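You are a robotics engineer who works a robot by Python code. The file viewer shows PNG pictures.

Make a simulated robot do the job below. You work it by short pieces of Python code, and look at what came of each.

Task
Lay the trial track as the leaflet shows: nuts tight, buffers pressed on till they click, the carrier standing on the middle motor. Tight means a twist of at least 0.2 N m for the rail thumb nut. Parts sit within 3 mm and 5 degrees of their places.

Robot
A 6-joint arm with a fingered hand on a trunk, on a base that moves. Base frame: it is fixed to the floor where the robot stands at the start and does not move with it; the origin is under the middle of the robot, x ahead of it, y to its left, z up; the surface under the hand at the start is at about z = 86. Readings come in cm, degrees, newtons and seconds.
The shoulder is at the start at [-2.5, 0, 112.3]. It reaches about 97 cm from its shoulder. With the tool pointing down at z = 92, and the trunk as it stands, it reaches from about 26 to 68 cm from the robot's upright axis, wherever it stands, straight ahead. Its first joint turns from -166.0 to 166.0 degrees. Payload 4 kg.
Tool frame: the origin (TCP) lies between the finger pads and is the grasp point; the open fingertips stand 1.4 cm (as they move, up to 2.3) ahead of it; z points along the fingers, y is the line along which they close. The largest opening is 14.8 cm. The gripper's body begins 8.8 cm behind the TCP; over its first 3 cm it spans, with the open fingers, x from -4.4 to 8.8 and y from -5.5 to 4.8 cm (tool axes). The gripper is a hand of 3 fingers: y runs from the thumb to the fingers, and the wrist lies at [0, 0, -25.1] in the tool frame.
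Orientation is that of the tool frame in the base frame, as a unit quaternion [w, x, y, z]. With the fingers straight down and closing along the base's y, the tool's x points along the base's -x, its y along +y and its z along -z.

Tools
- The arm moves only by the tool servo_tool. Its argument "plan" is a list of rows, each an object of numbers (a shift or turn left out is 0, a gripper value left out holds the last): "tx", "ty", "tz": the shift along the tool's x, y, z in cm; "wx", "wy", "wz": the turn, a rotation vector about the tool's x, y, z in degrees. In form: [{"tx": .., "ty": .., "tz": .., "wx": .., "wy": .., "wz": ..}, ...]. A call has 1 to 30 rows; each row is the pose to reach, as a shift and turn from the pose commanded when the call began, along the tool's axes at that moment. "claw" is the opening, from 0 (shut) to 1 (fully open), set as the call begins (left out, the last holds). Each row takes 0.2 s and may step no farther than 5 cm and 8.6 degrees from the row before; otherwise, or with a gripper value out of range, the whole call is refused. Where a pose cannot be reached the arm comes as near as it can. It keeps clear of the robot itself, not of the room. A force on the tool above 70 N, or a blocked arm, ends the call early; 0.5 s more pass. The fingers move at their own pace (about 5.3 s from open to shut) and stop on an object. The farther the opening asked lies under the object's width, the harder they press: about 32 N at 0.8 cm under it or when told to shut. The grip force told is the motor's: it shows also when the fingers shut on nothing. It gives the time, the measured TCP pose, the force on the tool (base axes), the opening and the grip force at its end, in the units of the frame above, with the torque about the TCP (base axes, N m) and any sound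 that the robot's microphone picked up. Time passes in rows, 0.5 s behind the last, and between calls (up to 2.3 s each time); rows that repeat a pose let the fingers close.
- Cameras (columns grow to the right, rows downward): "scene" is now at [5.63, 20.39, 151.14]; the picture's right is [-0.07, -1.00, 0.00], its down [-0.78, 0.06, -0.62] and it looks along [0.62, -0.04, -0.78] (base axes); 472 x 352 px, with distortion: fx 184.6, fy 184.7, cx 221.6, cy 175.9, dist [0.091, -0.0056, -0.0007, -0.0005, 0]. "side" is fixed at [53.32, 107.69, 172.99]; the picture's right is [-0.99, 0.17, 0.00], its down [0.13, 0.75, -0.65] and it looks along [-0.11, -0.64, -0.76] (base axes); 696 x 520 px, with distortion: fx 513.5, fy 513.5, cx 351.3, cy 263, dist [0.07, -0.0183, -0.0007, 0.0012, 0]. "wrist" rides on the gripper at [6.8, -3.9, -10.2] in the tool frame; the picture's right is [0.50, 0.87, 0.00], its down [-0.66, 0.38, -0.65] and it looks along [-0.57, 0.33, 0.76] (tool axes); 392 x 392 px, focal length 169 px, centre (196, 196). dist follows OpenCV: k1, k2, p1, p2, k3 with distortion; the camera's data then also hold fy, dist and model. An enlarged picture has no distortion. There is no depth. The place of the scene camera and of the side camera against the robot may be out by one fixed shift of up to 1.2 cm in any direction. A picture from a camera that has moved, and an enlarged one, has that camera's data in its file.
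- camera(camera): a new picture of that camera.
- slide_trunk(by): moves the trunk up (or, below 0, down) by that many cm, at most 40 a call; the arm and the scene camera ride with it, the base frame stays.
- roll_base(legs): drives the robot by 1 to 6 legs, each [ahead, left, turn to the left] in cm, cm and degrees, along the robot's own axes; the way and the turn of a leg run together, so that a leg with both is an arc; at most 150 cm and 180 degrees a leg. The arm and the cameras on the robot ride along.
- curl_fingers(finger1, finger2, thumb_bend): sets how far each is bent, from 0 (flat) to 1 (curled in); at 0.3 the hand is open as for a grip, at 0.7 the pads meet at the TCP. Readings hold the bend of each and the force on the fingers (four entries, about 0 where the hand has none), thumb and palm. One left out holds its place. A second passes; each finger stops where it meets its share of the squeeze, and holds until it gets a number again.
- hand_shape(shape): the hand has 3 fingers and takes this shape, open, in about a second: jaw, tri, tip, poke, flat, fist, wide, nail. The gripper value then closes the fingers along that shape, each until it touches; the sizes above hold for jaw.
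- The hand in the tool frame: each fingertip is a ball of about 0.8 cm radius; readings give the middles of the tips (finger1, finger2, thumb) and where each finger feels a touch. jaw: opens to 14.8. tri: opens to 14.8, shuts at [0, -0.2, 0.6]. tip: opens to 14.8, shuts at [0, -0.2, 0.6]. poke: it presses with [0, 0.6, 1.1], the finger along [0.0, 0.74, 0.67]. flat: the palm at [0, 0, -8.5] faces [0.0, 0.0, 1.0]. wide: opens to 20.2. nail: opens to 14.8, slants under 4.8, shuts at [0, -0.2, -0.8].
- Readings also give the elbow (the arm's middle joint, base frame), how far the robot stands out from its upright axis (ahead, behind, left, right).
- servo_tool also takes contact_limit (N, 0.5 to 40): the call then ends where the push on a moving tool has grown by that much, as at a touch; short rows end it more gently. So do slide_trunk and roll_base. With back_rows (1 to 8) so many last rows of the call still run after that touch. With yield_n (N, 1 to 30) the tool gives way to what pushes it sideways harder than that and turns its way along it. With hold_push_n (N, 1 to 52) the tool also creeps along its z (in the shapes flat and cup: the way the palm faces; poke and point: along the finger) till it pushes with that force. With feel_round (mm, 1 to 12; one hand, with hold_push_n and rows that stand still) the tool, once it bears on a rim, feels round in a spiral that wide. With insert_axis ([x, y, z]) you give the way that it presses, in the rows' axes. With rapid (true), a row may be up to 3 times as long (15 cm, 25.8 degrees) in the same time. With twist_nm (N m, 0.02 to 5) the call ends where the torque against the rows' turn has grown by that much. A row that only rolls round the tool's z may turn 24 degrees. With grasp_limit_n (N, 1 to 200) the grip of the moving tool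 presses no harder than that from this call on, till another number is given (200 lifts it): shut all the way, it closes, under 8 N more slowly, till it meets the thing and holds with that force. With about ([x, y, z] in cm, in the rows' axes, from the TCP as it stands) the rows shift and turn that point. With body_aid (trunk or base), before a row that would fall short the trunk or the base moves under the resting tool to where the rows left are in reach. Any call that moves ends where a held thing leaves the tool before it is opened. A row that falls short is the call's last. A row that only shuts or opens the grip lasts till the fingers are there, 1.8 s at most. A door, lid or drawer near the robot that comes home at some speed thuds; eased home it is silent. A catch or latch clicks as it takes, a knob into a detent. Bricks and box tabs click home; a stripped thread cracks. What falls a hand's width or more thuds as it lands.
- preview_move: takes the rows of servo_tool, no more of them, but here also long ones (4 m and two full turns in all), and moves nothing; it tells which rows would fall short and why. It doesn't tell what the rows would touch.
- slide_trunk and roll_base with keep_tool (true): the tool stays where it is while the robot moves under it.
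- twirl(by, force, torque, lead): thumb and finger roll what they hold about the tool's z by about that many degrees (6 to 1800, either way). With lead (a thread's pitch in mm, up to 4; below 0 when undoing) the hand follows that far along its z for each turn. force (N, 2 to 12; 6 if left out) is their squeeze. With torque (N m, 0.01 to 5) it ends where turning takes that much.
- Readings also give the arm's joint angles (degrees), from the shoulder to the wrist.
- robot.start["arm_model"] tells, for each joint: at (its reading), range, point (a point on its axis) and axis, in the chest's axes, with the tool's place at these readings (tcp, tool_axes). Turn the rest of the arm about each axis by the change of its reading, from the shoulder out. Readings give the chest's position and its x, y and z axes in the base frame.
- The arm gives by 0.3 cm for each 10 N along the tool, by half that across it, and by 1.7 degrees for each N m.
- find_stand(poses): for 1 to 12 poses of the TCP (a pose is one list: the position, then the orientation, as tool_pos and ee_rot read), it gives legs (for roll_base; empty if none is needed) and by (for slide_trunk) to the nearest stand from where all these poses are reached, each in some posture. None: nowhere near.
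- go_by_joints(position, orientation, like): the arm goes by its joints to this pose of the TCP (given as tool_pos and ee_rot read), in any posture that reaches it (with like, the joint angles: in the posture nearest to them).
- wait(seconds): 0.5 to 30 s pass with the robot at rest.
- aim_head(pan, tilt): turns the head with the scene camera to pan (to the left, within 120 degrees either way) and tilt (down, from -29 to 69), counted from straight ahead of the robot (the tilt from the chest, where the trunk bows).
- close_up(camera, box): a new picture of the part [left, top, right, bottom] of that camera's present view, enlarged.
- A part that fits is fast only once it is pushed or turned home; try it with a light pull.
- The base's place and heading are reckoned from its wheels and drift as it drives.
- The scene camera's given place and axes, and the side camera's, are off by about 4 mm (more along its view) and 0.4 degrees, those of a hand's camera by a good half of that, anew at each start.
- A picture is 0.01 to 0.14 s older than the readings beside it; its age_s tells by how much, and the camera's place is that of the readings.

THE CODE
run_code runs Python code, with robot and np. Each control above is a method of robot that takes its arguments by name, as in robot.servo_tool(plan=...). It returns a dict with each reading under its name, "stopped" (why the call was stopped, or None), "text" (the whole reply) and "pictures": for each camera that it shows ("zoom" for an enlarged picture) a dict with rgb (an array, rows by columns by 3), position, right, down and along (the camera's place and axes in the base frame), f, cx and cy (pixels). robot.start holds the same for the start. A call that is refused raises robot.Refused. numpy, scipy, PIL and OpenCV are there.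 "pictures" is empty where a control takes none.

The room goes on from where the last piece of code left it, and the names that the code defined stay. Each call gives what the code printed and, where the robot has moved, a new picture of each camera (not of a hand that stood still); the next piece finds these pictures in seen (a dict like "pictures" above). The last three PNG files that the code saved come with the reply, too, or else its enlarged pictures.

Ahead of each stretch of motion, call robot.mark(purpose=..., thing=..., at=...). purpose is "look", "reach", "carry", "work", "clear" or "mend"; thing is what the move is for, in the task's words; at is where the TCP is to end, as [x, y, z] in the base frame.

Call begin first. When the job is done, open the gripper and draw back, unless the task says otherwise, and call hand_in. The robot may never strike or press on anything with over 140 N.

Request:
begin()

```text
The code runs in /workdir/runs/start0.
time_s: 0.0
tool_pos: [32.41, 12.47, 119.71]
ee_rot: [0.0, -0.001, 1.0, 0.0]
wrist_force: [0.0, -0.7, 0.2]
wrist_torque: [0.02, 0.01, 0.0]
width: 14.78
grasp_force: 0.1
shape: jaw
bend: [0.3, 0.3, 0.3]
finger forces: [0.0, 0.0, 0.0, 0.0, 0.0, 0.1]
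fingertips: [[7.15, 4.09, 0.58], [-7.15, 4.09, 0.59], [0.0, -8.24, 0.53]]
joint angles: [-22.5, -9.2, 0.0, 106.6, -3.1, 75.4, -66.9]
elbow: [0.59, -0.68, 149.56]
trunk travel left (down, up): [-27.3, 4.4]
robot x, y, heading: [0.22, -0.4, 0.0]
stands out: [40.5, 28.0, 34.0, 26.0]
chest position: [-5.48, -0.03, 112.67]
chest axes: [[0.9909, 0.0, -0.1347], [0.0, 1.0, 0.0], [0.1347, 0.0, 0.9909]]
head pan, tilt: [-4.1, 51.3]
at 0 s; pictures: scene, wrist, side
```

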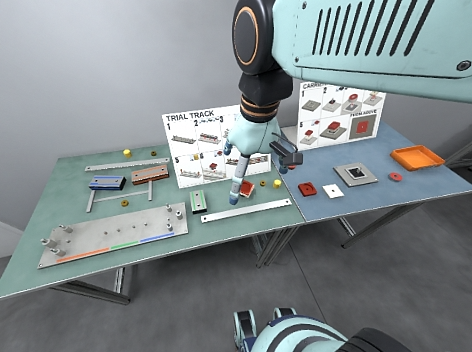

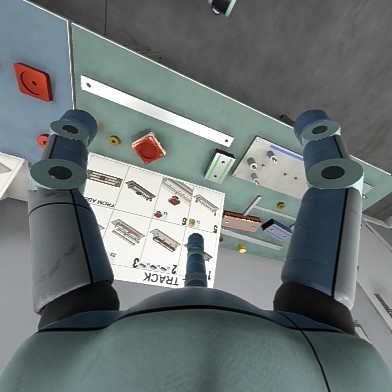

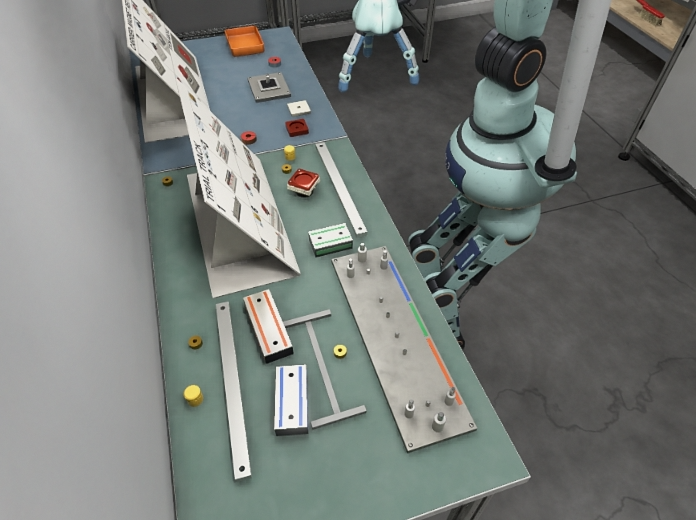

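```python
print(robot.start.keys())
print(robot.start["arm_model"])
r=robot.close_up(camera="scene", box=[155,95,285,195])
print(r["text"])
print({k:v for k,v in r["pictures"]["zoom"].items() if k!='rgb'}, r["pictures"]["zoom"]['rgb'].shape)
r=robot.close_up(camera="wrist", box=[80,150,230,300])
r=robot.close_up(camera="scene", box=[290,75,400,160])
```

```text
dict_keys(['stopped', 'text', 'time_s', 'tool_pos', 'ee_rot', 'wrist_force', 'wrist_torque', 'width', 'grasp_force', 'shape', 'bend', 'finger forces', 'fingertips', 'joint angles', 'elbow', 'trunk travel left (down, up)', 'robot x, y, heading', 'stands out', 'chest position', 'chest axes', 'head pan, tilt', 'pictures', 'arm_model'])
{'at': [-22.51, -9.18, 0.0, 106.63, -3.05, 75.41, -66.91], 'range': [[-164.0, 164.0], [-84.0, 118.0], [0.0, 0.0], [2.0, 147.0], [-164.0, 164.0], [-115.0, 115.0], [-172.0, 172.0]], 'point': [[3.0, 0.0, -16.75], [3.0, 0.0, 0.0], [1.34, -0.69, 11.09], [0.95, -0.85, 37.57], [11.53, 3.54, 39.9], [33.06, 12.46, 36.86], [34.0, 12.46, 29.92]], 'axis': [[0.0, 0.0, -1.0], [-0.3829, 0.9238, 0.0], [0.0, 0.0, 0.0], [-0.3829, 0.9238, 0.0], [0.916, 0.3796, -0.1297], [-0.3887, 0.9198, -0.0528], [0.1347, 0.0, -0.9909]], 'slides': [False, False, False, False, False, False, False], 'tcp': [36.44, 12.46, 12.02], 'tool_axes': [[-0.9909, 0.0, -0.1347], [0.0, 1.0, 0.0], [0.1347, 0.0, -0.9909]]}
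3.56 times; it has an f, cx and cy of its own
{'position': array([  5.63,  20.39, 151.14]), 'right': array([-0.0718, -0.9974,  0.    ]), 'down': array([-0.7786,  0.056 , -0.625 ]), 'along': array([ 0.6234, -0.0449, -0.7806]), 'f': 657.4, 'cx': 241.3, 'cy': 282.8, 'age_s': 0.051} (351, 472, 3)
at 0 s; pictures: 002_zoom.png, 003_zoom.png, 004_zoom.png
```

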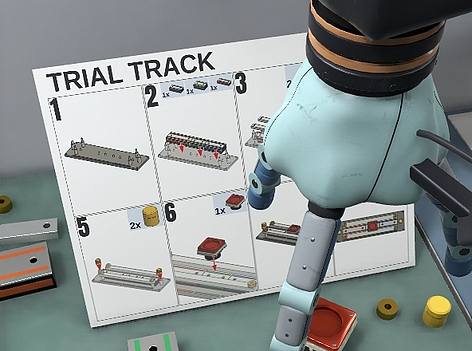

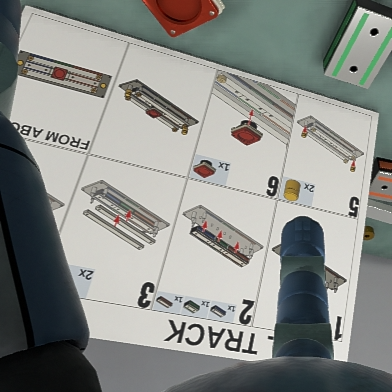

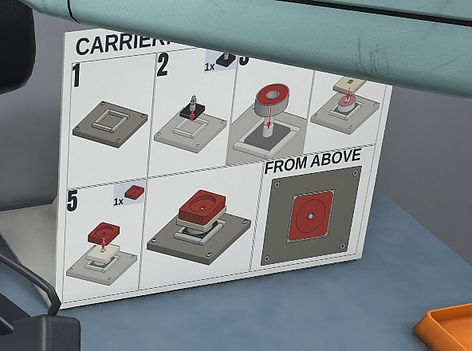

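```python
from PIL import Image
import cv2
def zoom(cam, box):
    return robot.close_up(camera=cam, box=[int(b) for b in box])["pictures"]["zoom"]
def save(name, *imgs, scale=2, cols=None):
    ims=[np.array(i) for i in imgs]
    h=max(i.shape[0] for i in ims); w=max(i.shape[1] for i in ims)
    cols=cols or len(ims); rows=(len(ims)+cols-1)//cols
    out=np.zeros((h*rows,w*cols,3),np.uint8)
    for k,i in enumerate(ims):
        out[(k//cols)*h:(k//cols)*h+i.shape[0],(k%cols)*w:(k%cols)*w+i.shape[1]]=i
    out=cv2.resize(out,None,fx=scale,fy=scale,interpolation=cv2.INTER_CUBIC)
    Image.fromarray(out).save(name)
a=zoom("scene",[160,110,230,160]); b=zoom("scene",[165,143,235,193]); c=zoom("scene",[215,138,285,188])
save("a.png",a['rgb'],b['rgb'],c['rgb'],cols=2)
a=zoom("wrist",[80,155,145,220]); b=zoom("wrist",[90,205,155,270]); c=zoom("wrist",[140,215,205,280]);d=zoom("wrist",[155,170,220,235])
save("b.png",*[np.rot90(x['rgb'],2) for x in (a,b,c,d)],cols=2)
a=zoom("side",[160,270,390,490]); b=zoom("side",[280,210,490,460]); c=zoom("side",[230,110,400,260])
save("c.png",a['rgb'],b['rgb'],c['rgb'],cols=2,scale=1.3)
```

```text
at 0 s; pictures: a.png, b.png, c.png
```

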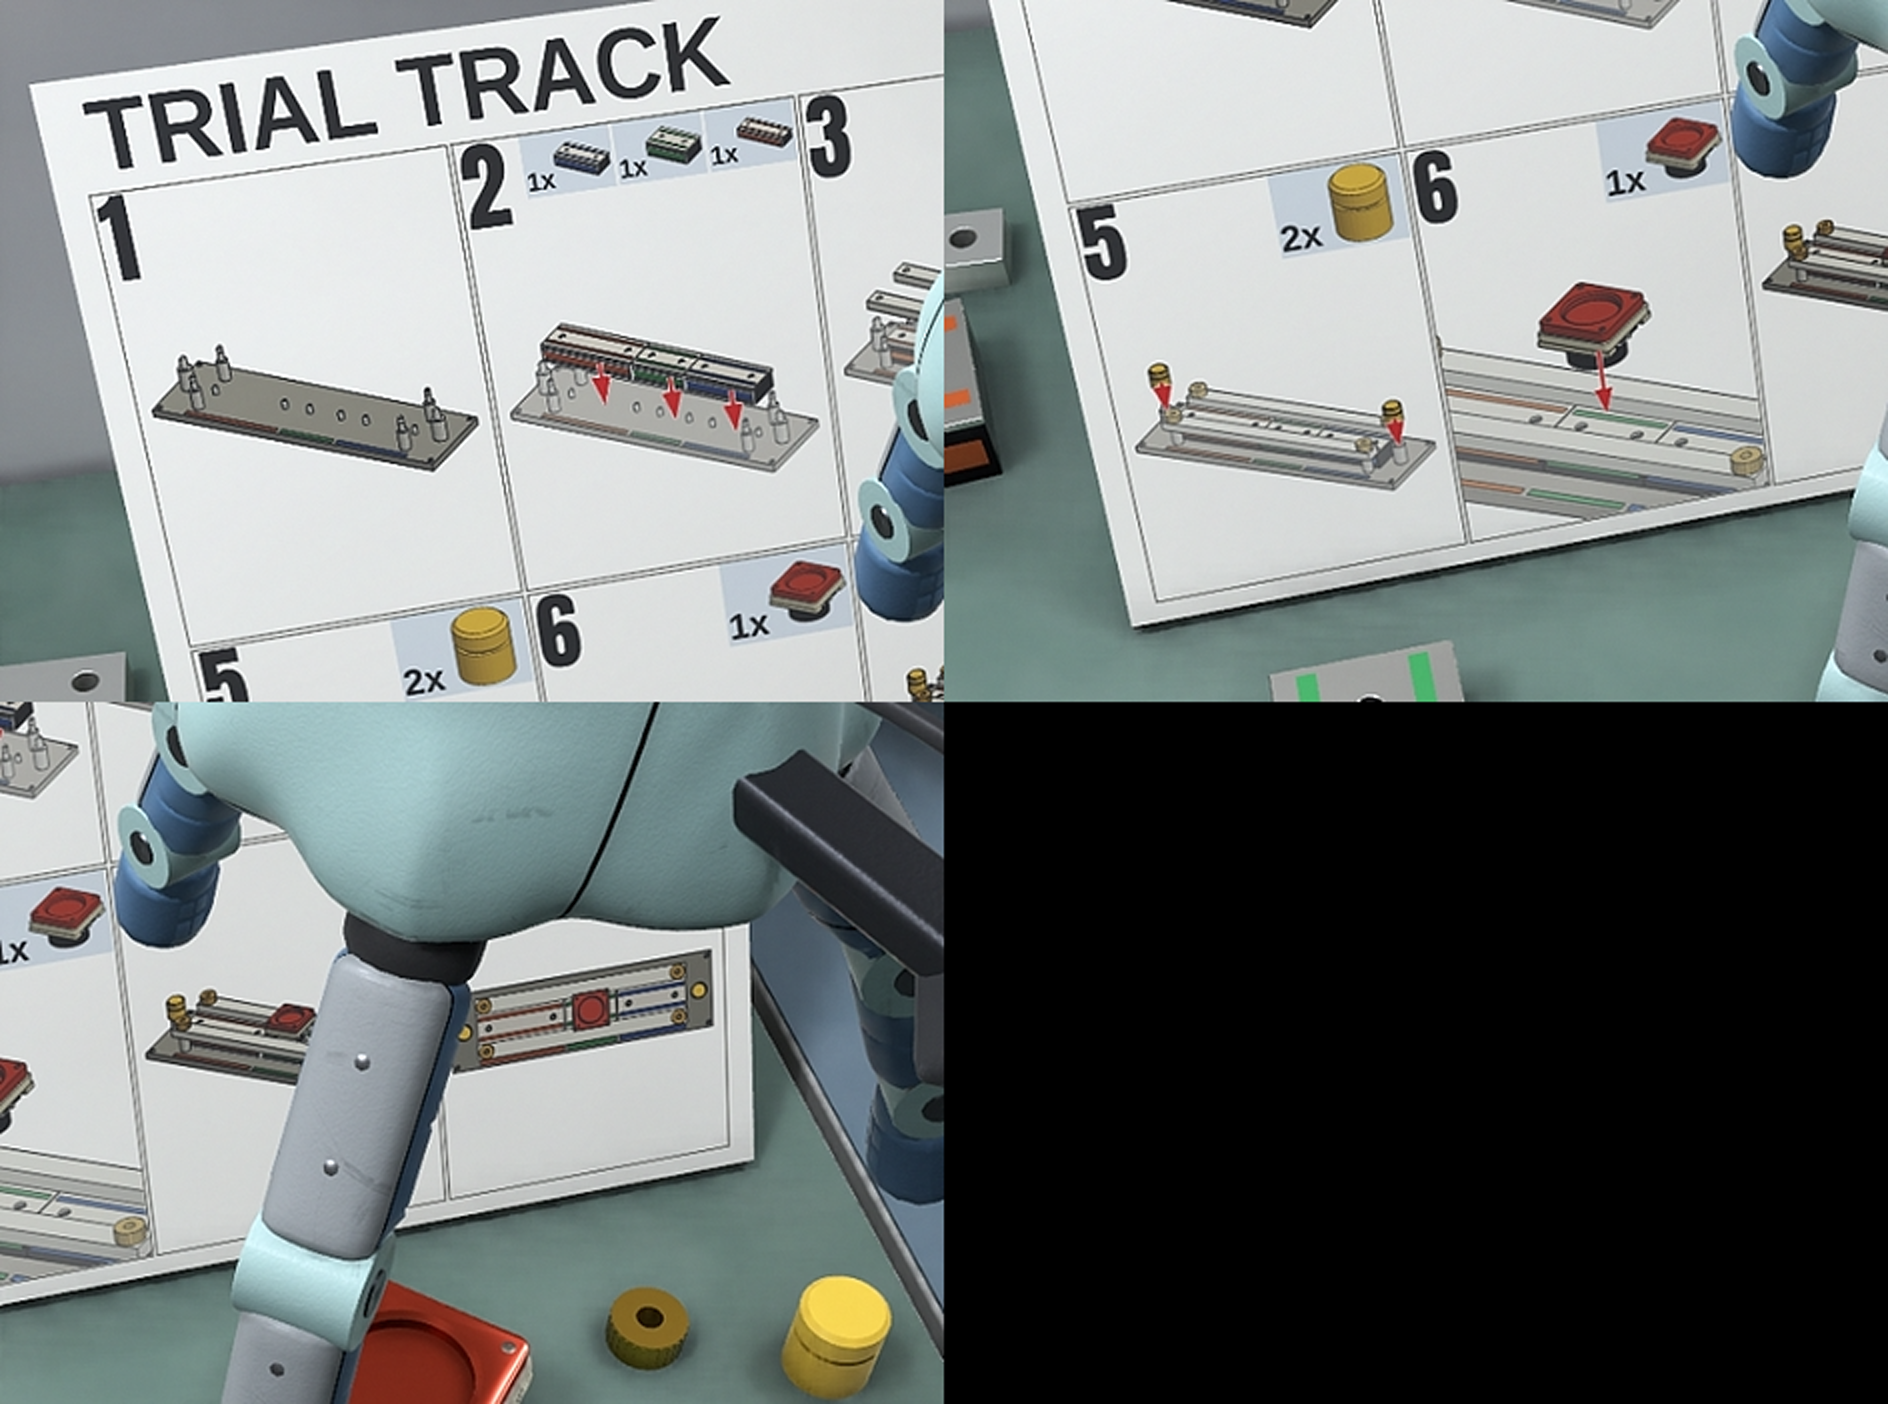

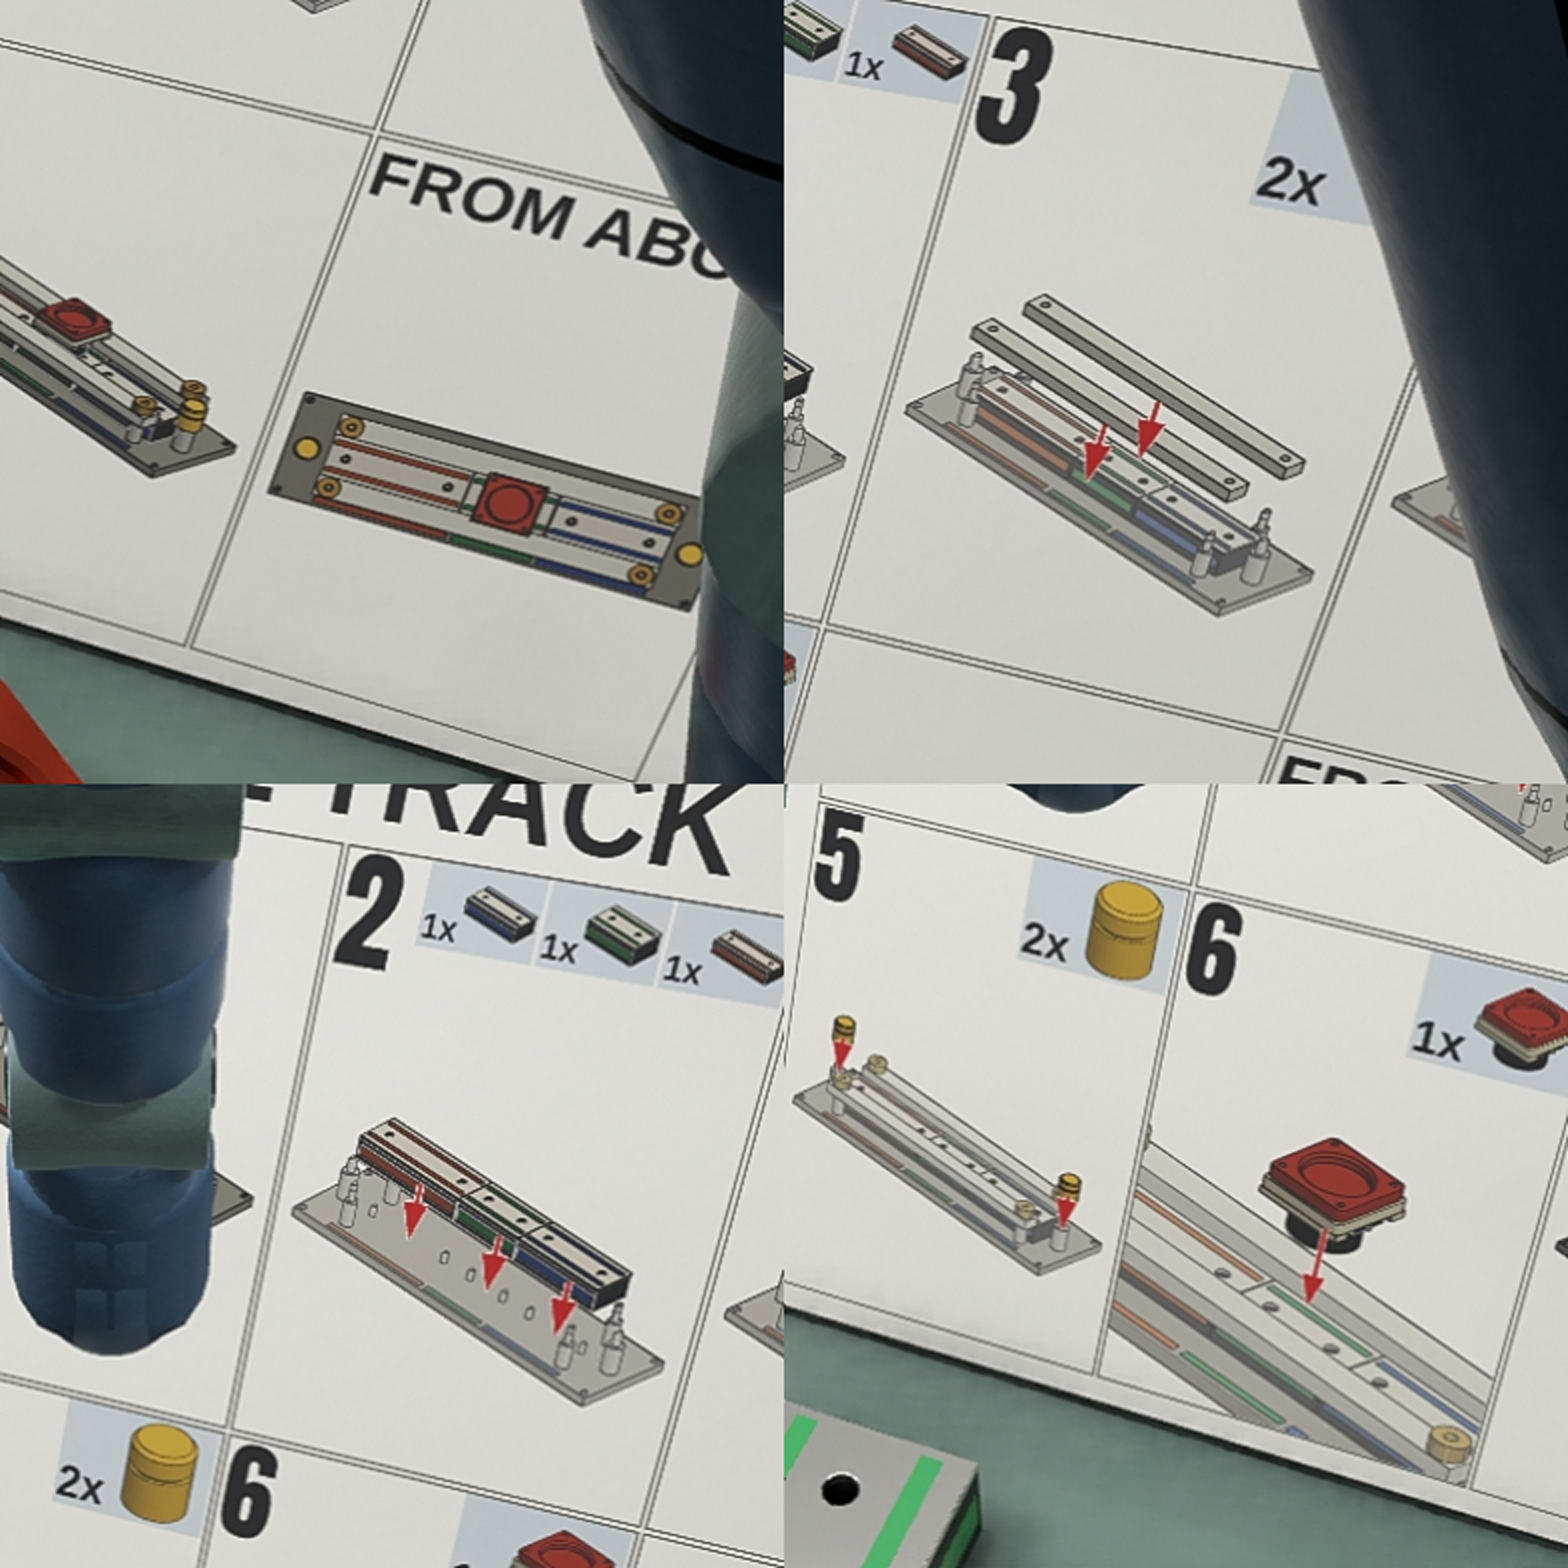

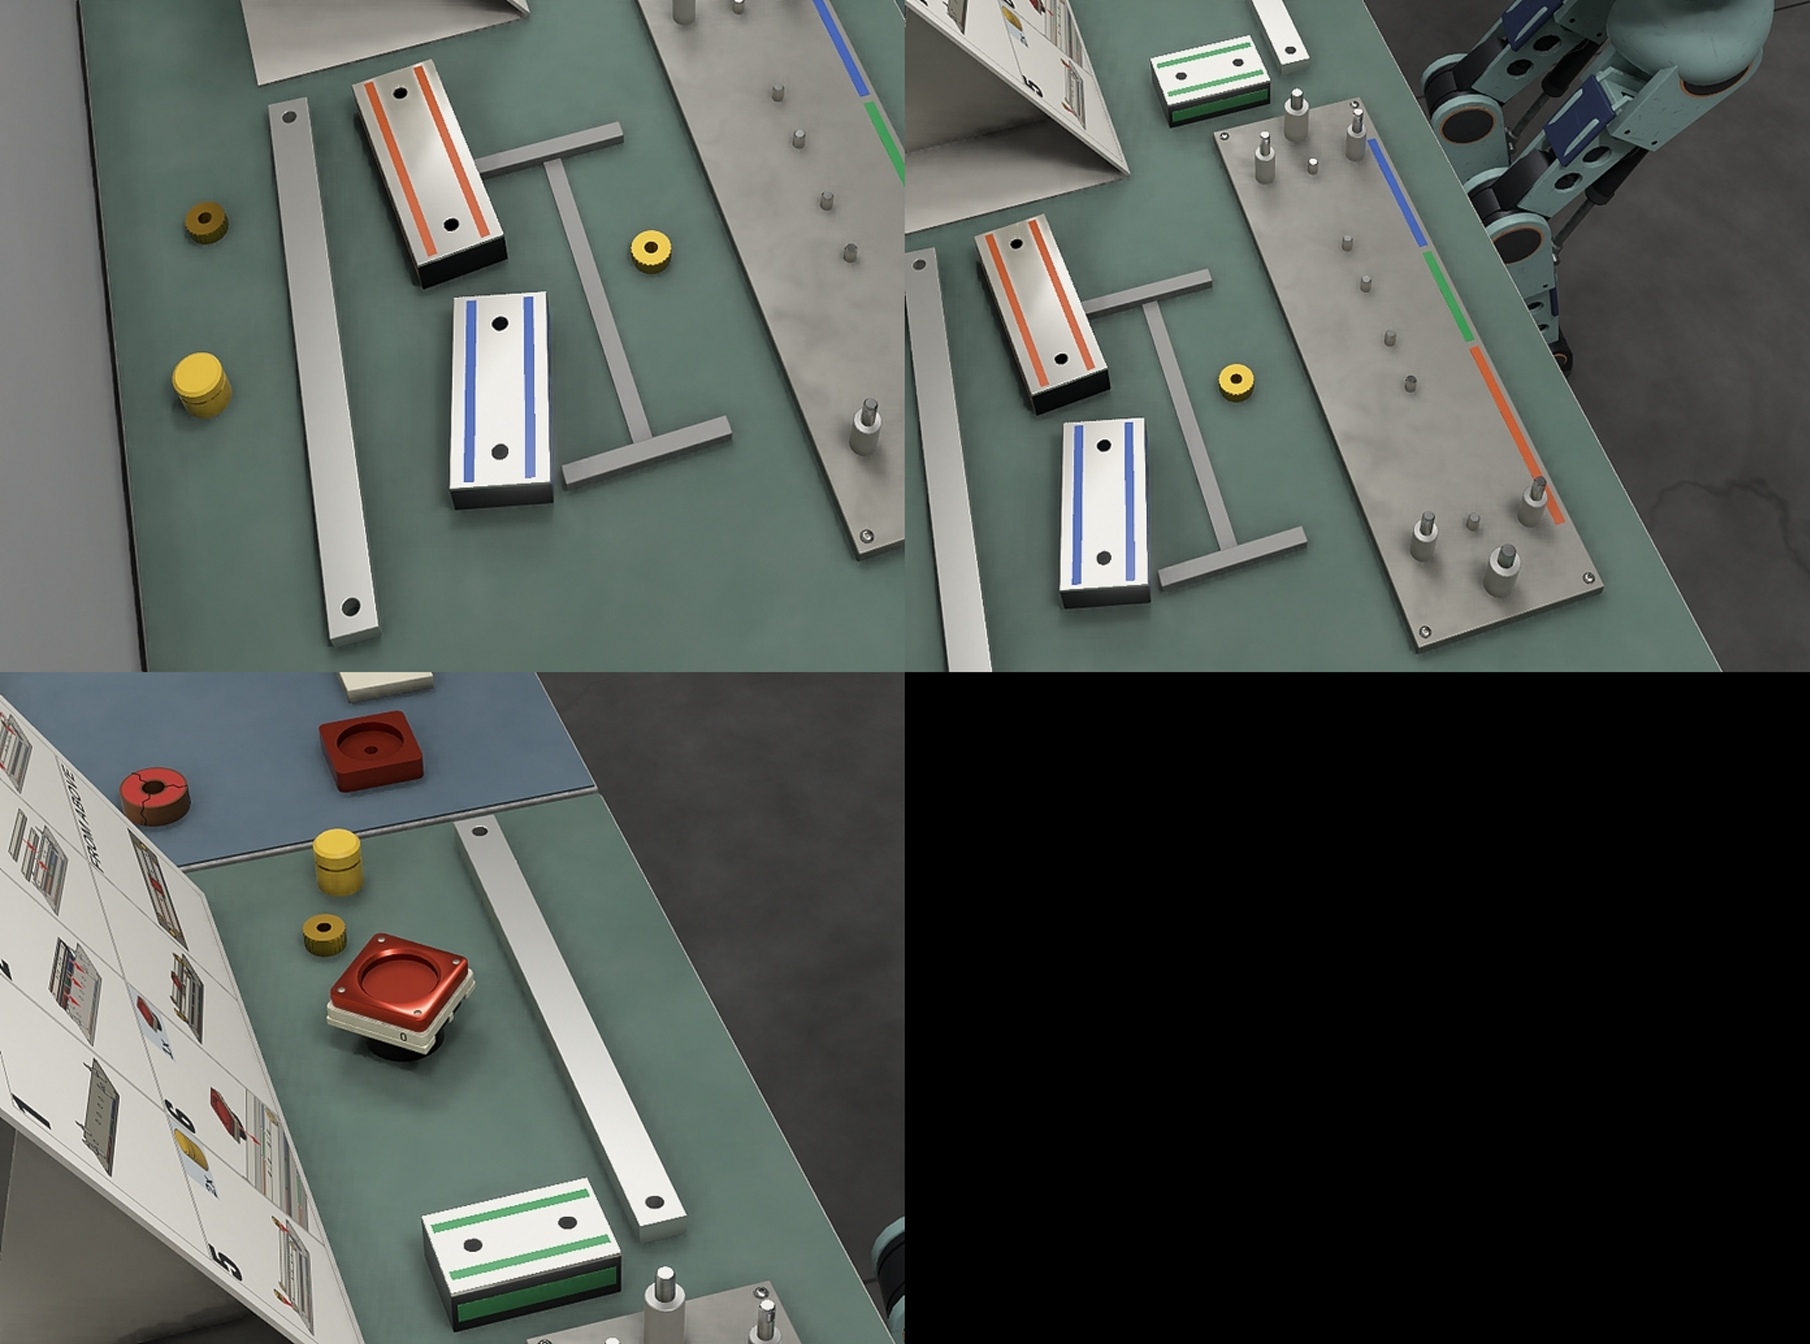

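```python
from scipy.spatial.transform import Rotation as Rot
def camR(p): 
    R=np.array([p['right'],p['down'],p['along']],float).T
    u,s,vt=np.linalg.svd(R); return u@vt
def proj(p,X):
    X=np.atleast_2d(np.array(X,float)); c=(X-p['position'])@camR(p)
    x=c[:,0]/c[:,2]; y=c[:,1]/c[:,2]
    if 'dist' in p and p['dist'] is not None:
        k1,k2,p1,p2,k3=p['dist']; r2=x*x+y*y; d=1+k1*r2+k2*r2*r2+k3*r2**3
        x,y=x*d+2*p1*x*y+p2*(r2+2*x*x), y*d+p1*(r2+2*y*y)+2*p2*x*y
    return np.stack([p['f']*x+p['cx'],p.get('fy',p['f'])*y+p['cy']],1)
def ray(p,uv):
    uv=np.array(uv,float).reshape(-1,1,2)
    K=np.array([[p['f'],0,p['cx']],[0,p.get('fy',p['f']),p['cy']],[0,0,1]])
    n=cv2.undistortPoints(uv,K,np.array(p.get('dist',[0,0,0,0,0]),float)).reshape(-1,2)
    d=np.c_[n,np.ones(len(n))]@camR(p).T
    return (d/np.linalg.norm(d,axis=1,keepdims=True))
def hit(p,uv,z):
    d=ray(p,uv); o=np.array(p['position'],float)
    return np.squeeze(o+d*((z-o[2])/d[:,2])[:,None])
def tri(obs):
    A=np.zeros((3,3)); b=np.zeros(3); L=[]
    for p,uv in obs:
        d=ray(p,uv)[0]; o=np.array(p['position'],float); M=np.eye(3)-np.outer(d,d); A+=M; b+=M@o; L.append((M,o))
    X=np.linalg.solve(A,b)
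    return X,[round(float(np.linalg.norm(M@(X-o))),2) for M,o in L]
def topview(p,z,x0,x1,y0,y1,ppc=10,grid=5):
    # up = +x, left = +y
    xs=x1-(np.arange(int((x1-x0)*ppc))+0.5)/ppc; ys=y1-(np.arange(int((y1-y0)*ppc))+0.5)/ppc
    X,Y=np.meshgrid(xs,ys,indexing='ij'); P=np.stack([X.ravel(),Y.ravel(),np.full(X.size,z)],1)
    uv=proj(p,P).reshape(X.shape+(2,)).astype(np.float32)
    im=cv2.remap(np.ascontiguousarray(p['rgb']),uv[...,0],uv[...,1],cv2.INTER_CUBIC)
    if grid:
        ov=im.copy()
        for x in np.arange(np.ceil(x0/grid)*grid,x1,grid):
            r=int((x1-x)*ppc); cv2.line(ov,(0,r),(im.shape[1],r),(255,0,255),1); cv2.putText(im,f"{x:g}",(2,r-2),0,0.4,(255,255,0),1);cv2.putText(ov,f"{x:g}",(2,r-2),0,0.4,(255,255,0),1)
        for y in np.arange(np.ceil(y0/grid)*grid,y1,grid):
            c=int((y1-y)*ppc); cv2.line(ov,(c,0),(c,im.shape[0]),(255,0,255),1); cv2.putText(im,f"{y:g}",(c+2,12),0,0.4,(255,255,0),1);cv2.putText(ov,f"{y:g}",(c+2,12),0,0.4,(255,255,0),1)
        im=cv2.addWeighted(im,0.7,ov,0.3,0)
    return im
np.set_printoptions(precision=2,suppress=True,linewidth=160)
P0=robot.start['pictures']
for k,p in P0.items(): print(k,{a:b for a,b in p.items() if a!='rgb'})
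save("a.png",topview(P0['side'],86,10,100,-40,110,ppc=8),scale=1)
save("b.png",topview(P0['scene'],86,10,100,-40,110,ppc=8),scale=1)
save("c.png",topview(P0['wrist'],86,10,100,-40,110,ppc=8),scale=1)
```

```text
scene {'position': array([  5.63,  20.39, 151.14]), 'right': array([-0.07, -1.  ,  0.  ]), 'down': array([-0.78,  0.06, -0.62]), 'along': array([ 0.62, -0.04, -0.78]), 'f': 184.6, 'cx': 221.6, 'cy': 175.9, 'fy': 184.7, 'dist': array([ 0.09, -0.01, -0.  , -0.  ,  0.  ]), 'model': 'radial', 'age_s': 0.051}
wrist {'position': array([ 25.32,   8.48, 129.94]), 'right': array([-0.5 ,  0.87, -0.  ]), 'down': array([0.66, 0.38, 0.65]), 'along': array([ 0.57,  0.33, -0.76]), 'f': 168.7, 'cx': 196.0, 'cy': 196.0, 'age_s': 0.038}
side {'position': array([ 53.32, 107.69, 172.99]), 'right': array([-0.99,  0.17,  0.  ]), 'down': array([ 0.13,  0.75, -0.65]), 'along': array([-0.11, -0.64, -0.76]), 'f': 513.5, 'cx': 351.3, 'cy': 263.0, 'fy': 513.5, 'dist': array([ 0.07, -0.02, -0.  ,  0.  ,  0.  ]), 'model': 'radial', 'age_s': 0.044}
at 0 s; pictures: a.png, b.png, c.png
```

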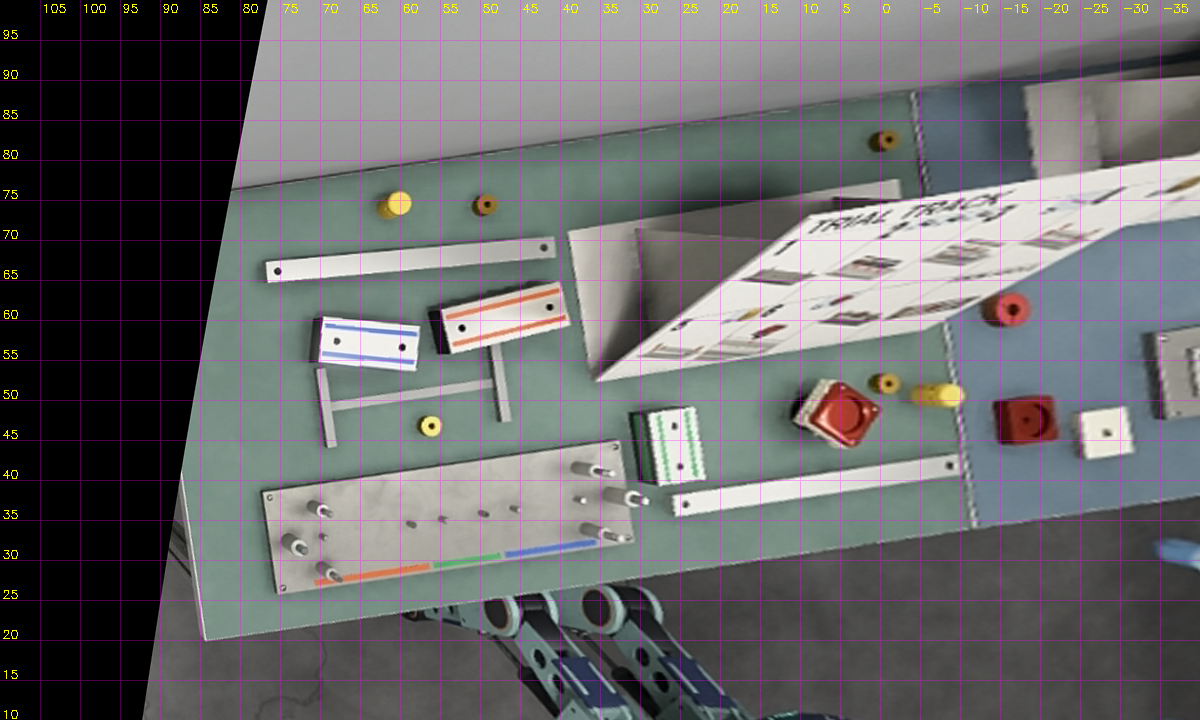

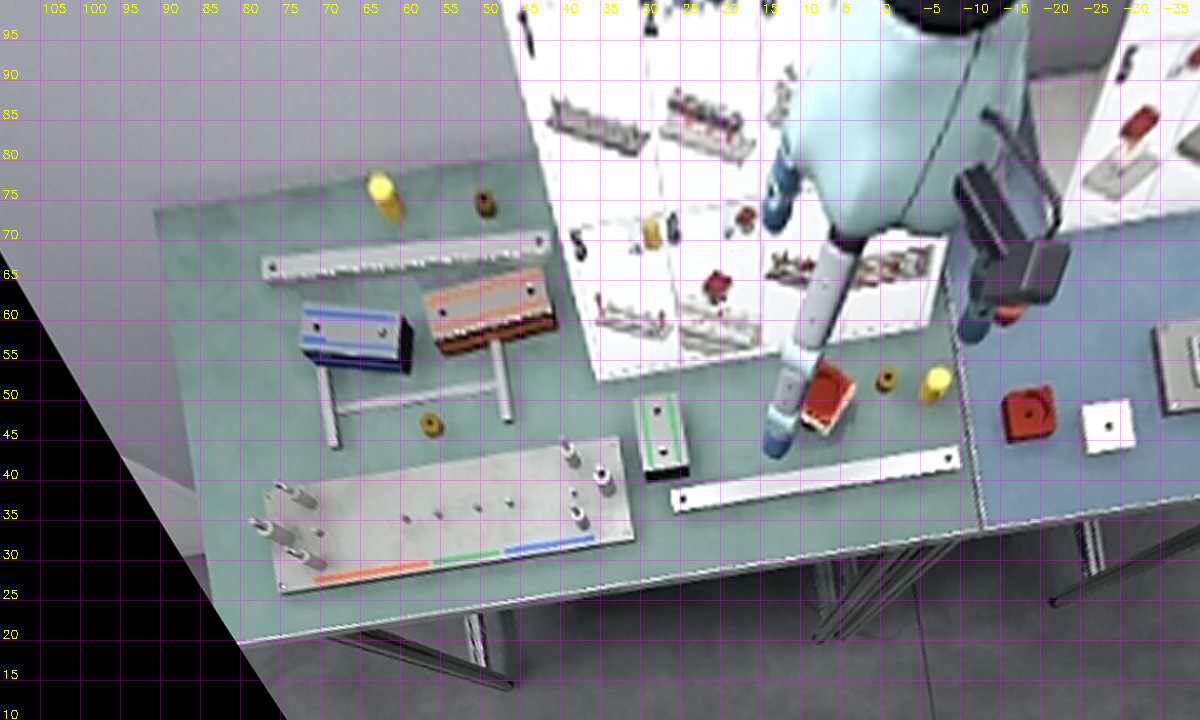

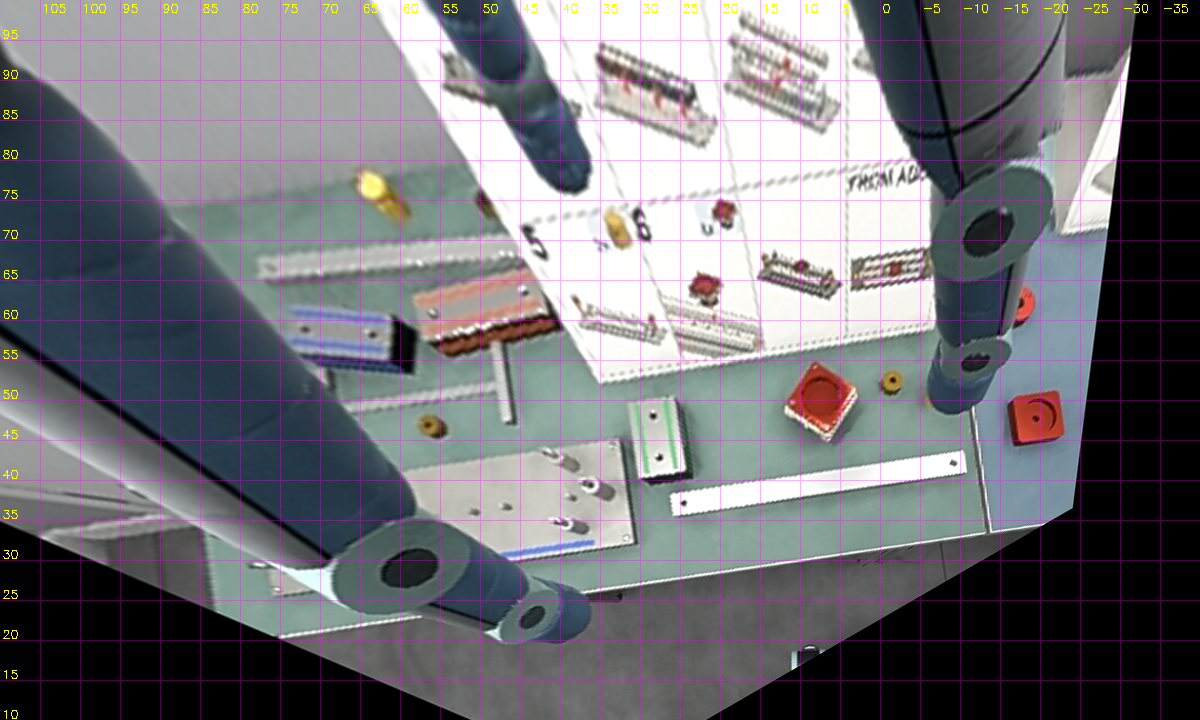

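```python
def zat(cam,X,fac=6,base=None):
    p=base or robot.camera(camera=cam)['pictures'][cam]
    h,w=p['rgb'].shape[:2]
    u,v=proj(p,X)[0]
    bw,bh=w/fac,h/fac
    l=min(max(u-bw/2,0),w-bw); t=min(max(v-bh/2,0),h-bh)
    return zoom(cam,[round(l),round(t),round(l+bw),round(t+bh)])
a=zoom("side",[120,90,300,310]); b=zoom("side",[175,85,291,172]); c=zat("side",[32,71,88]); d=zat("side",[38,36,88])
print({k:v for k,v in c.items() if k!='rgb'})
save("a.png",a['rgb'],b['rgb'],cols=2,scale=1.4)
save("b.png",c['rgb'],d['rgb'],cols=2,scale=1.4)
e=zat("scene",[32,71,88]); f=zat("scene",[38,36,88]); g=zat("wrist",[38,36,88]); h=zat("wrist",[50,5,88])
save("c.png",e['rgb'],f['rgb'],g['rgb'],h['rgb'],cols=2,scale=2)
```

```text
{'position': array([ 53.32, 107.69, 172.99]), 'right': array([-0.99,  0.17,  0.  ]), 'down': array([ 0.13,  0.75, -0.65]), 'along': array([-0.11, -0.64, -0.76]), 'f': 3104.4, 'cx': -159.6, 'cy': -593.1, 'age_s': 0.044}
at 0 s; pictures: a.png, b.png, c.png
```

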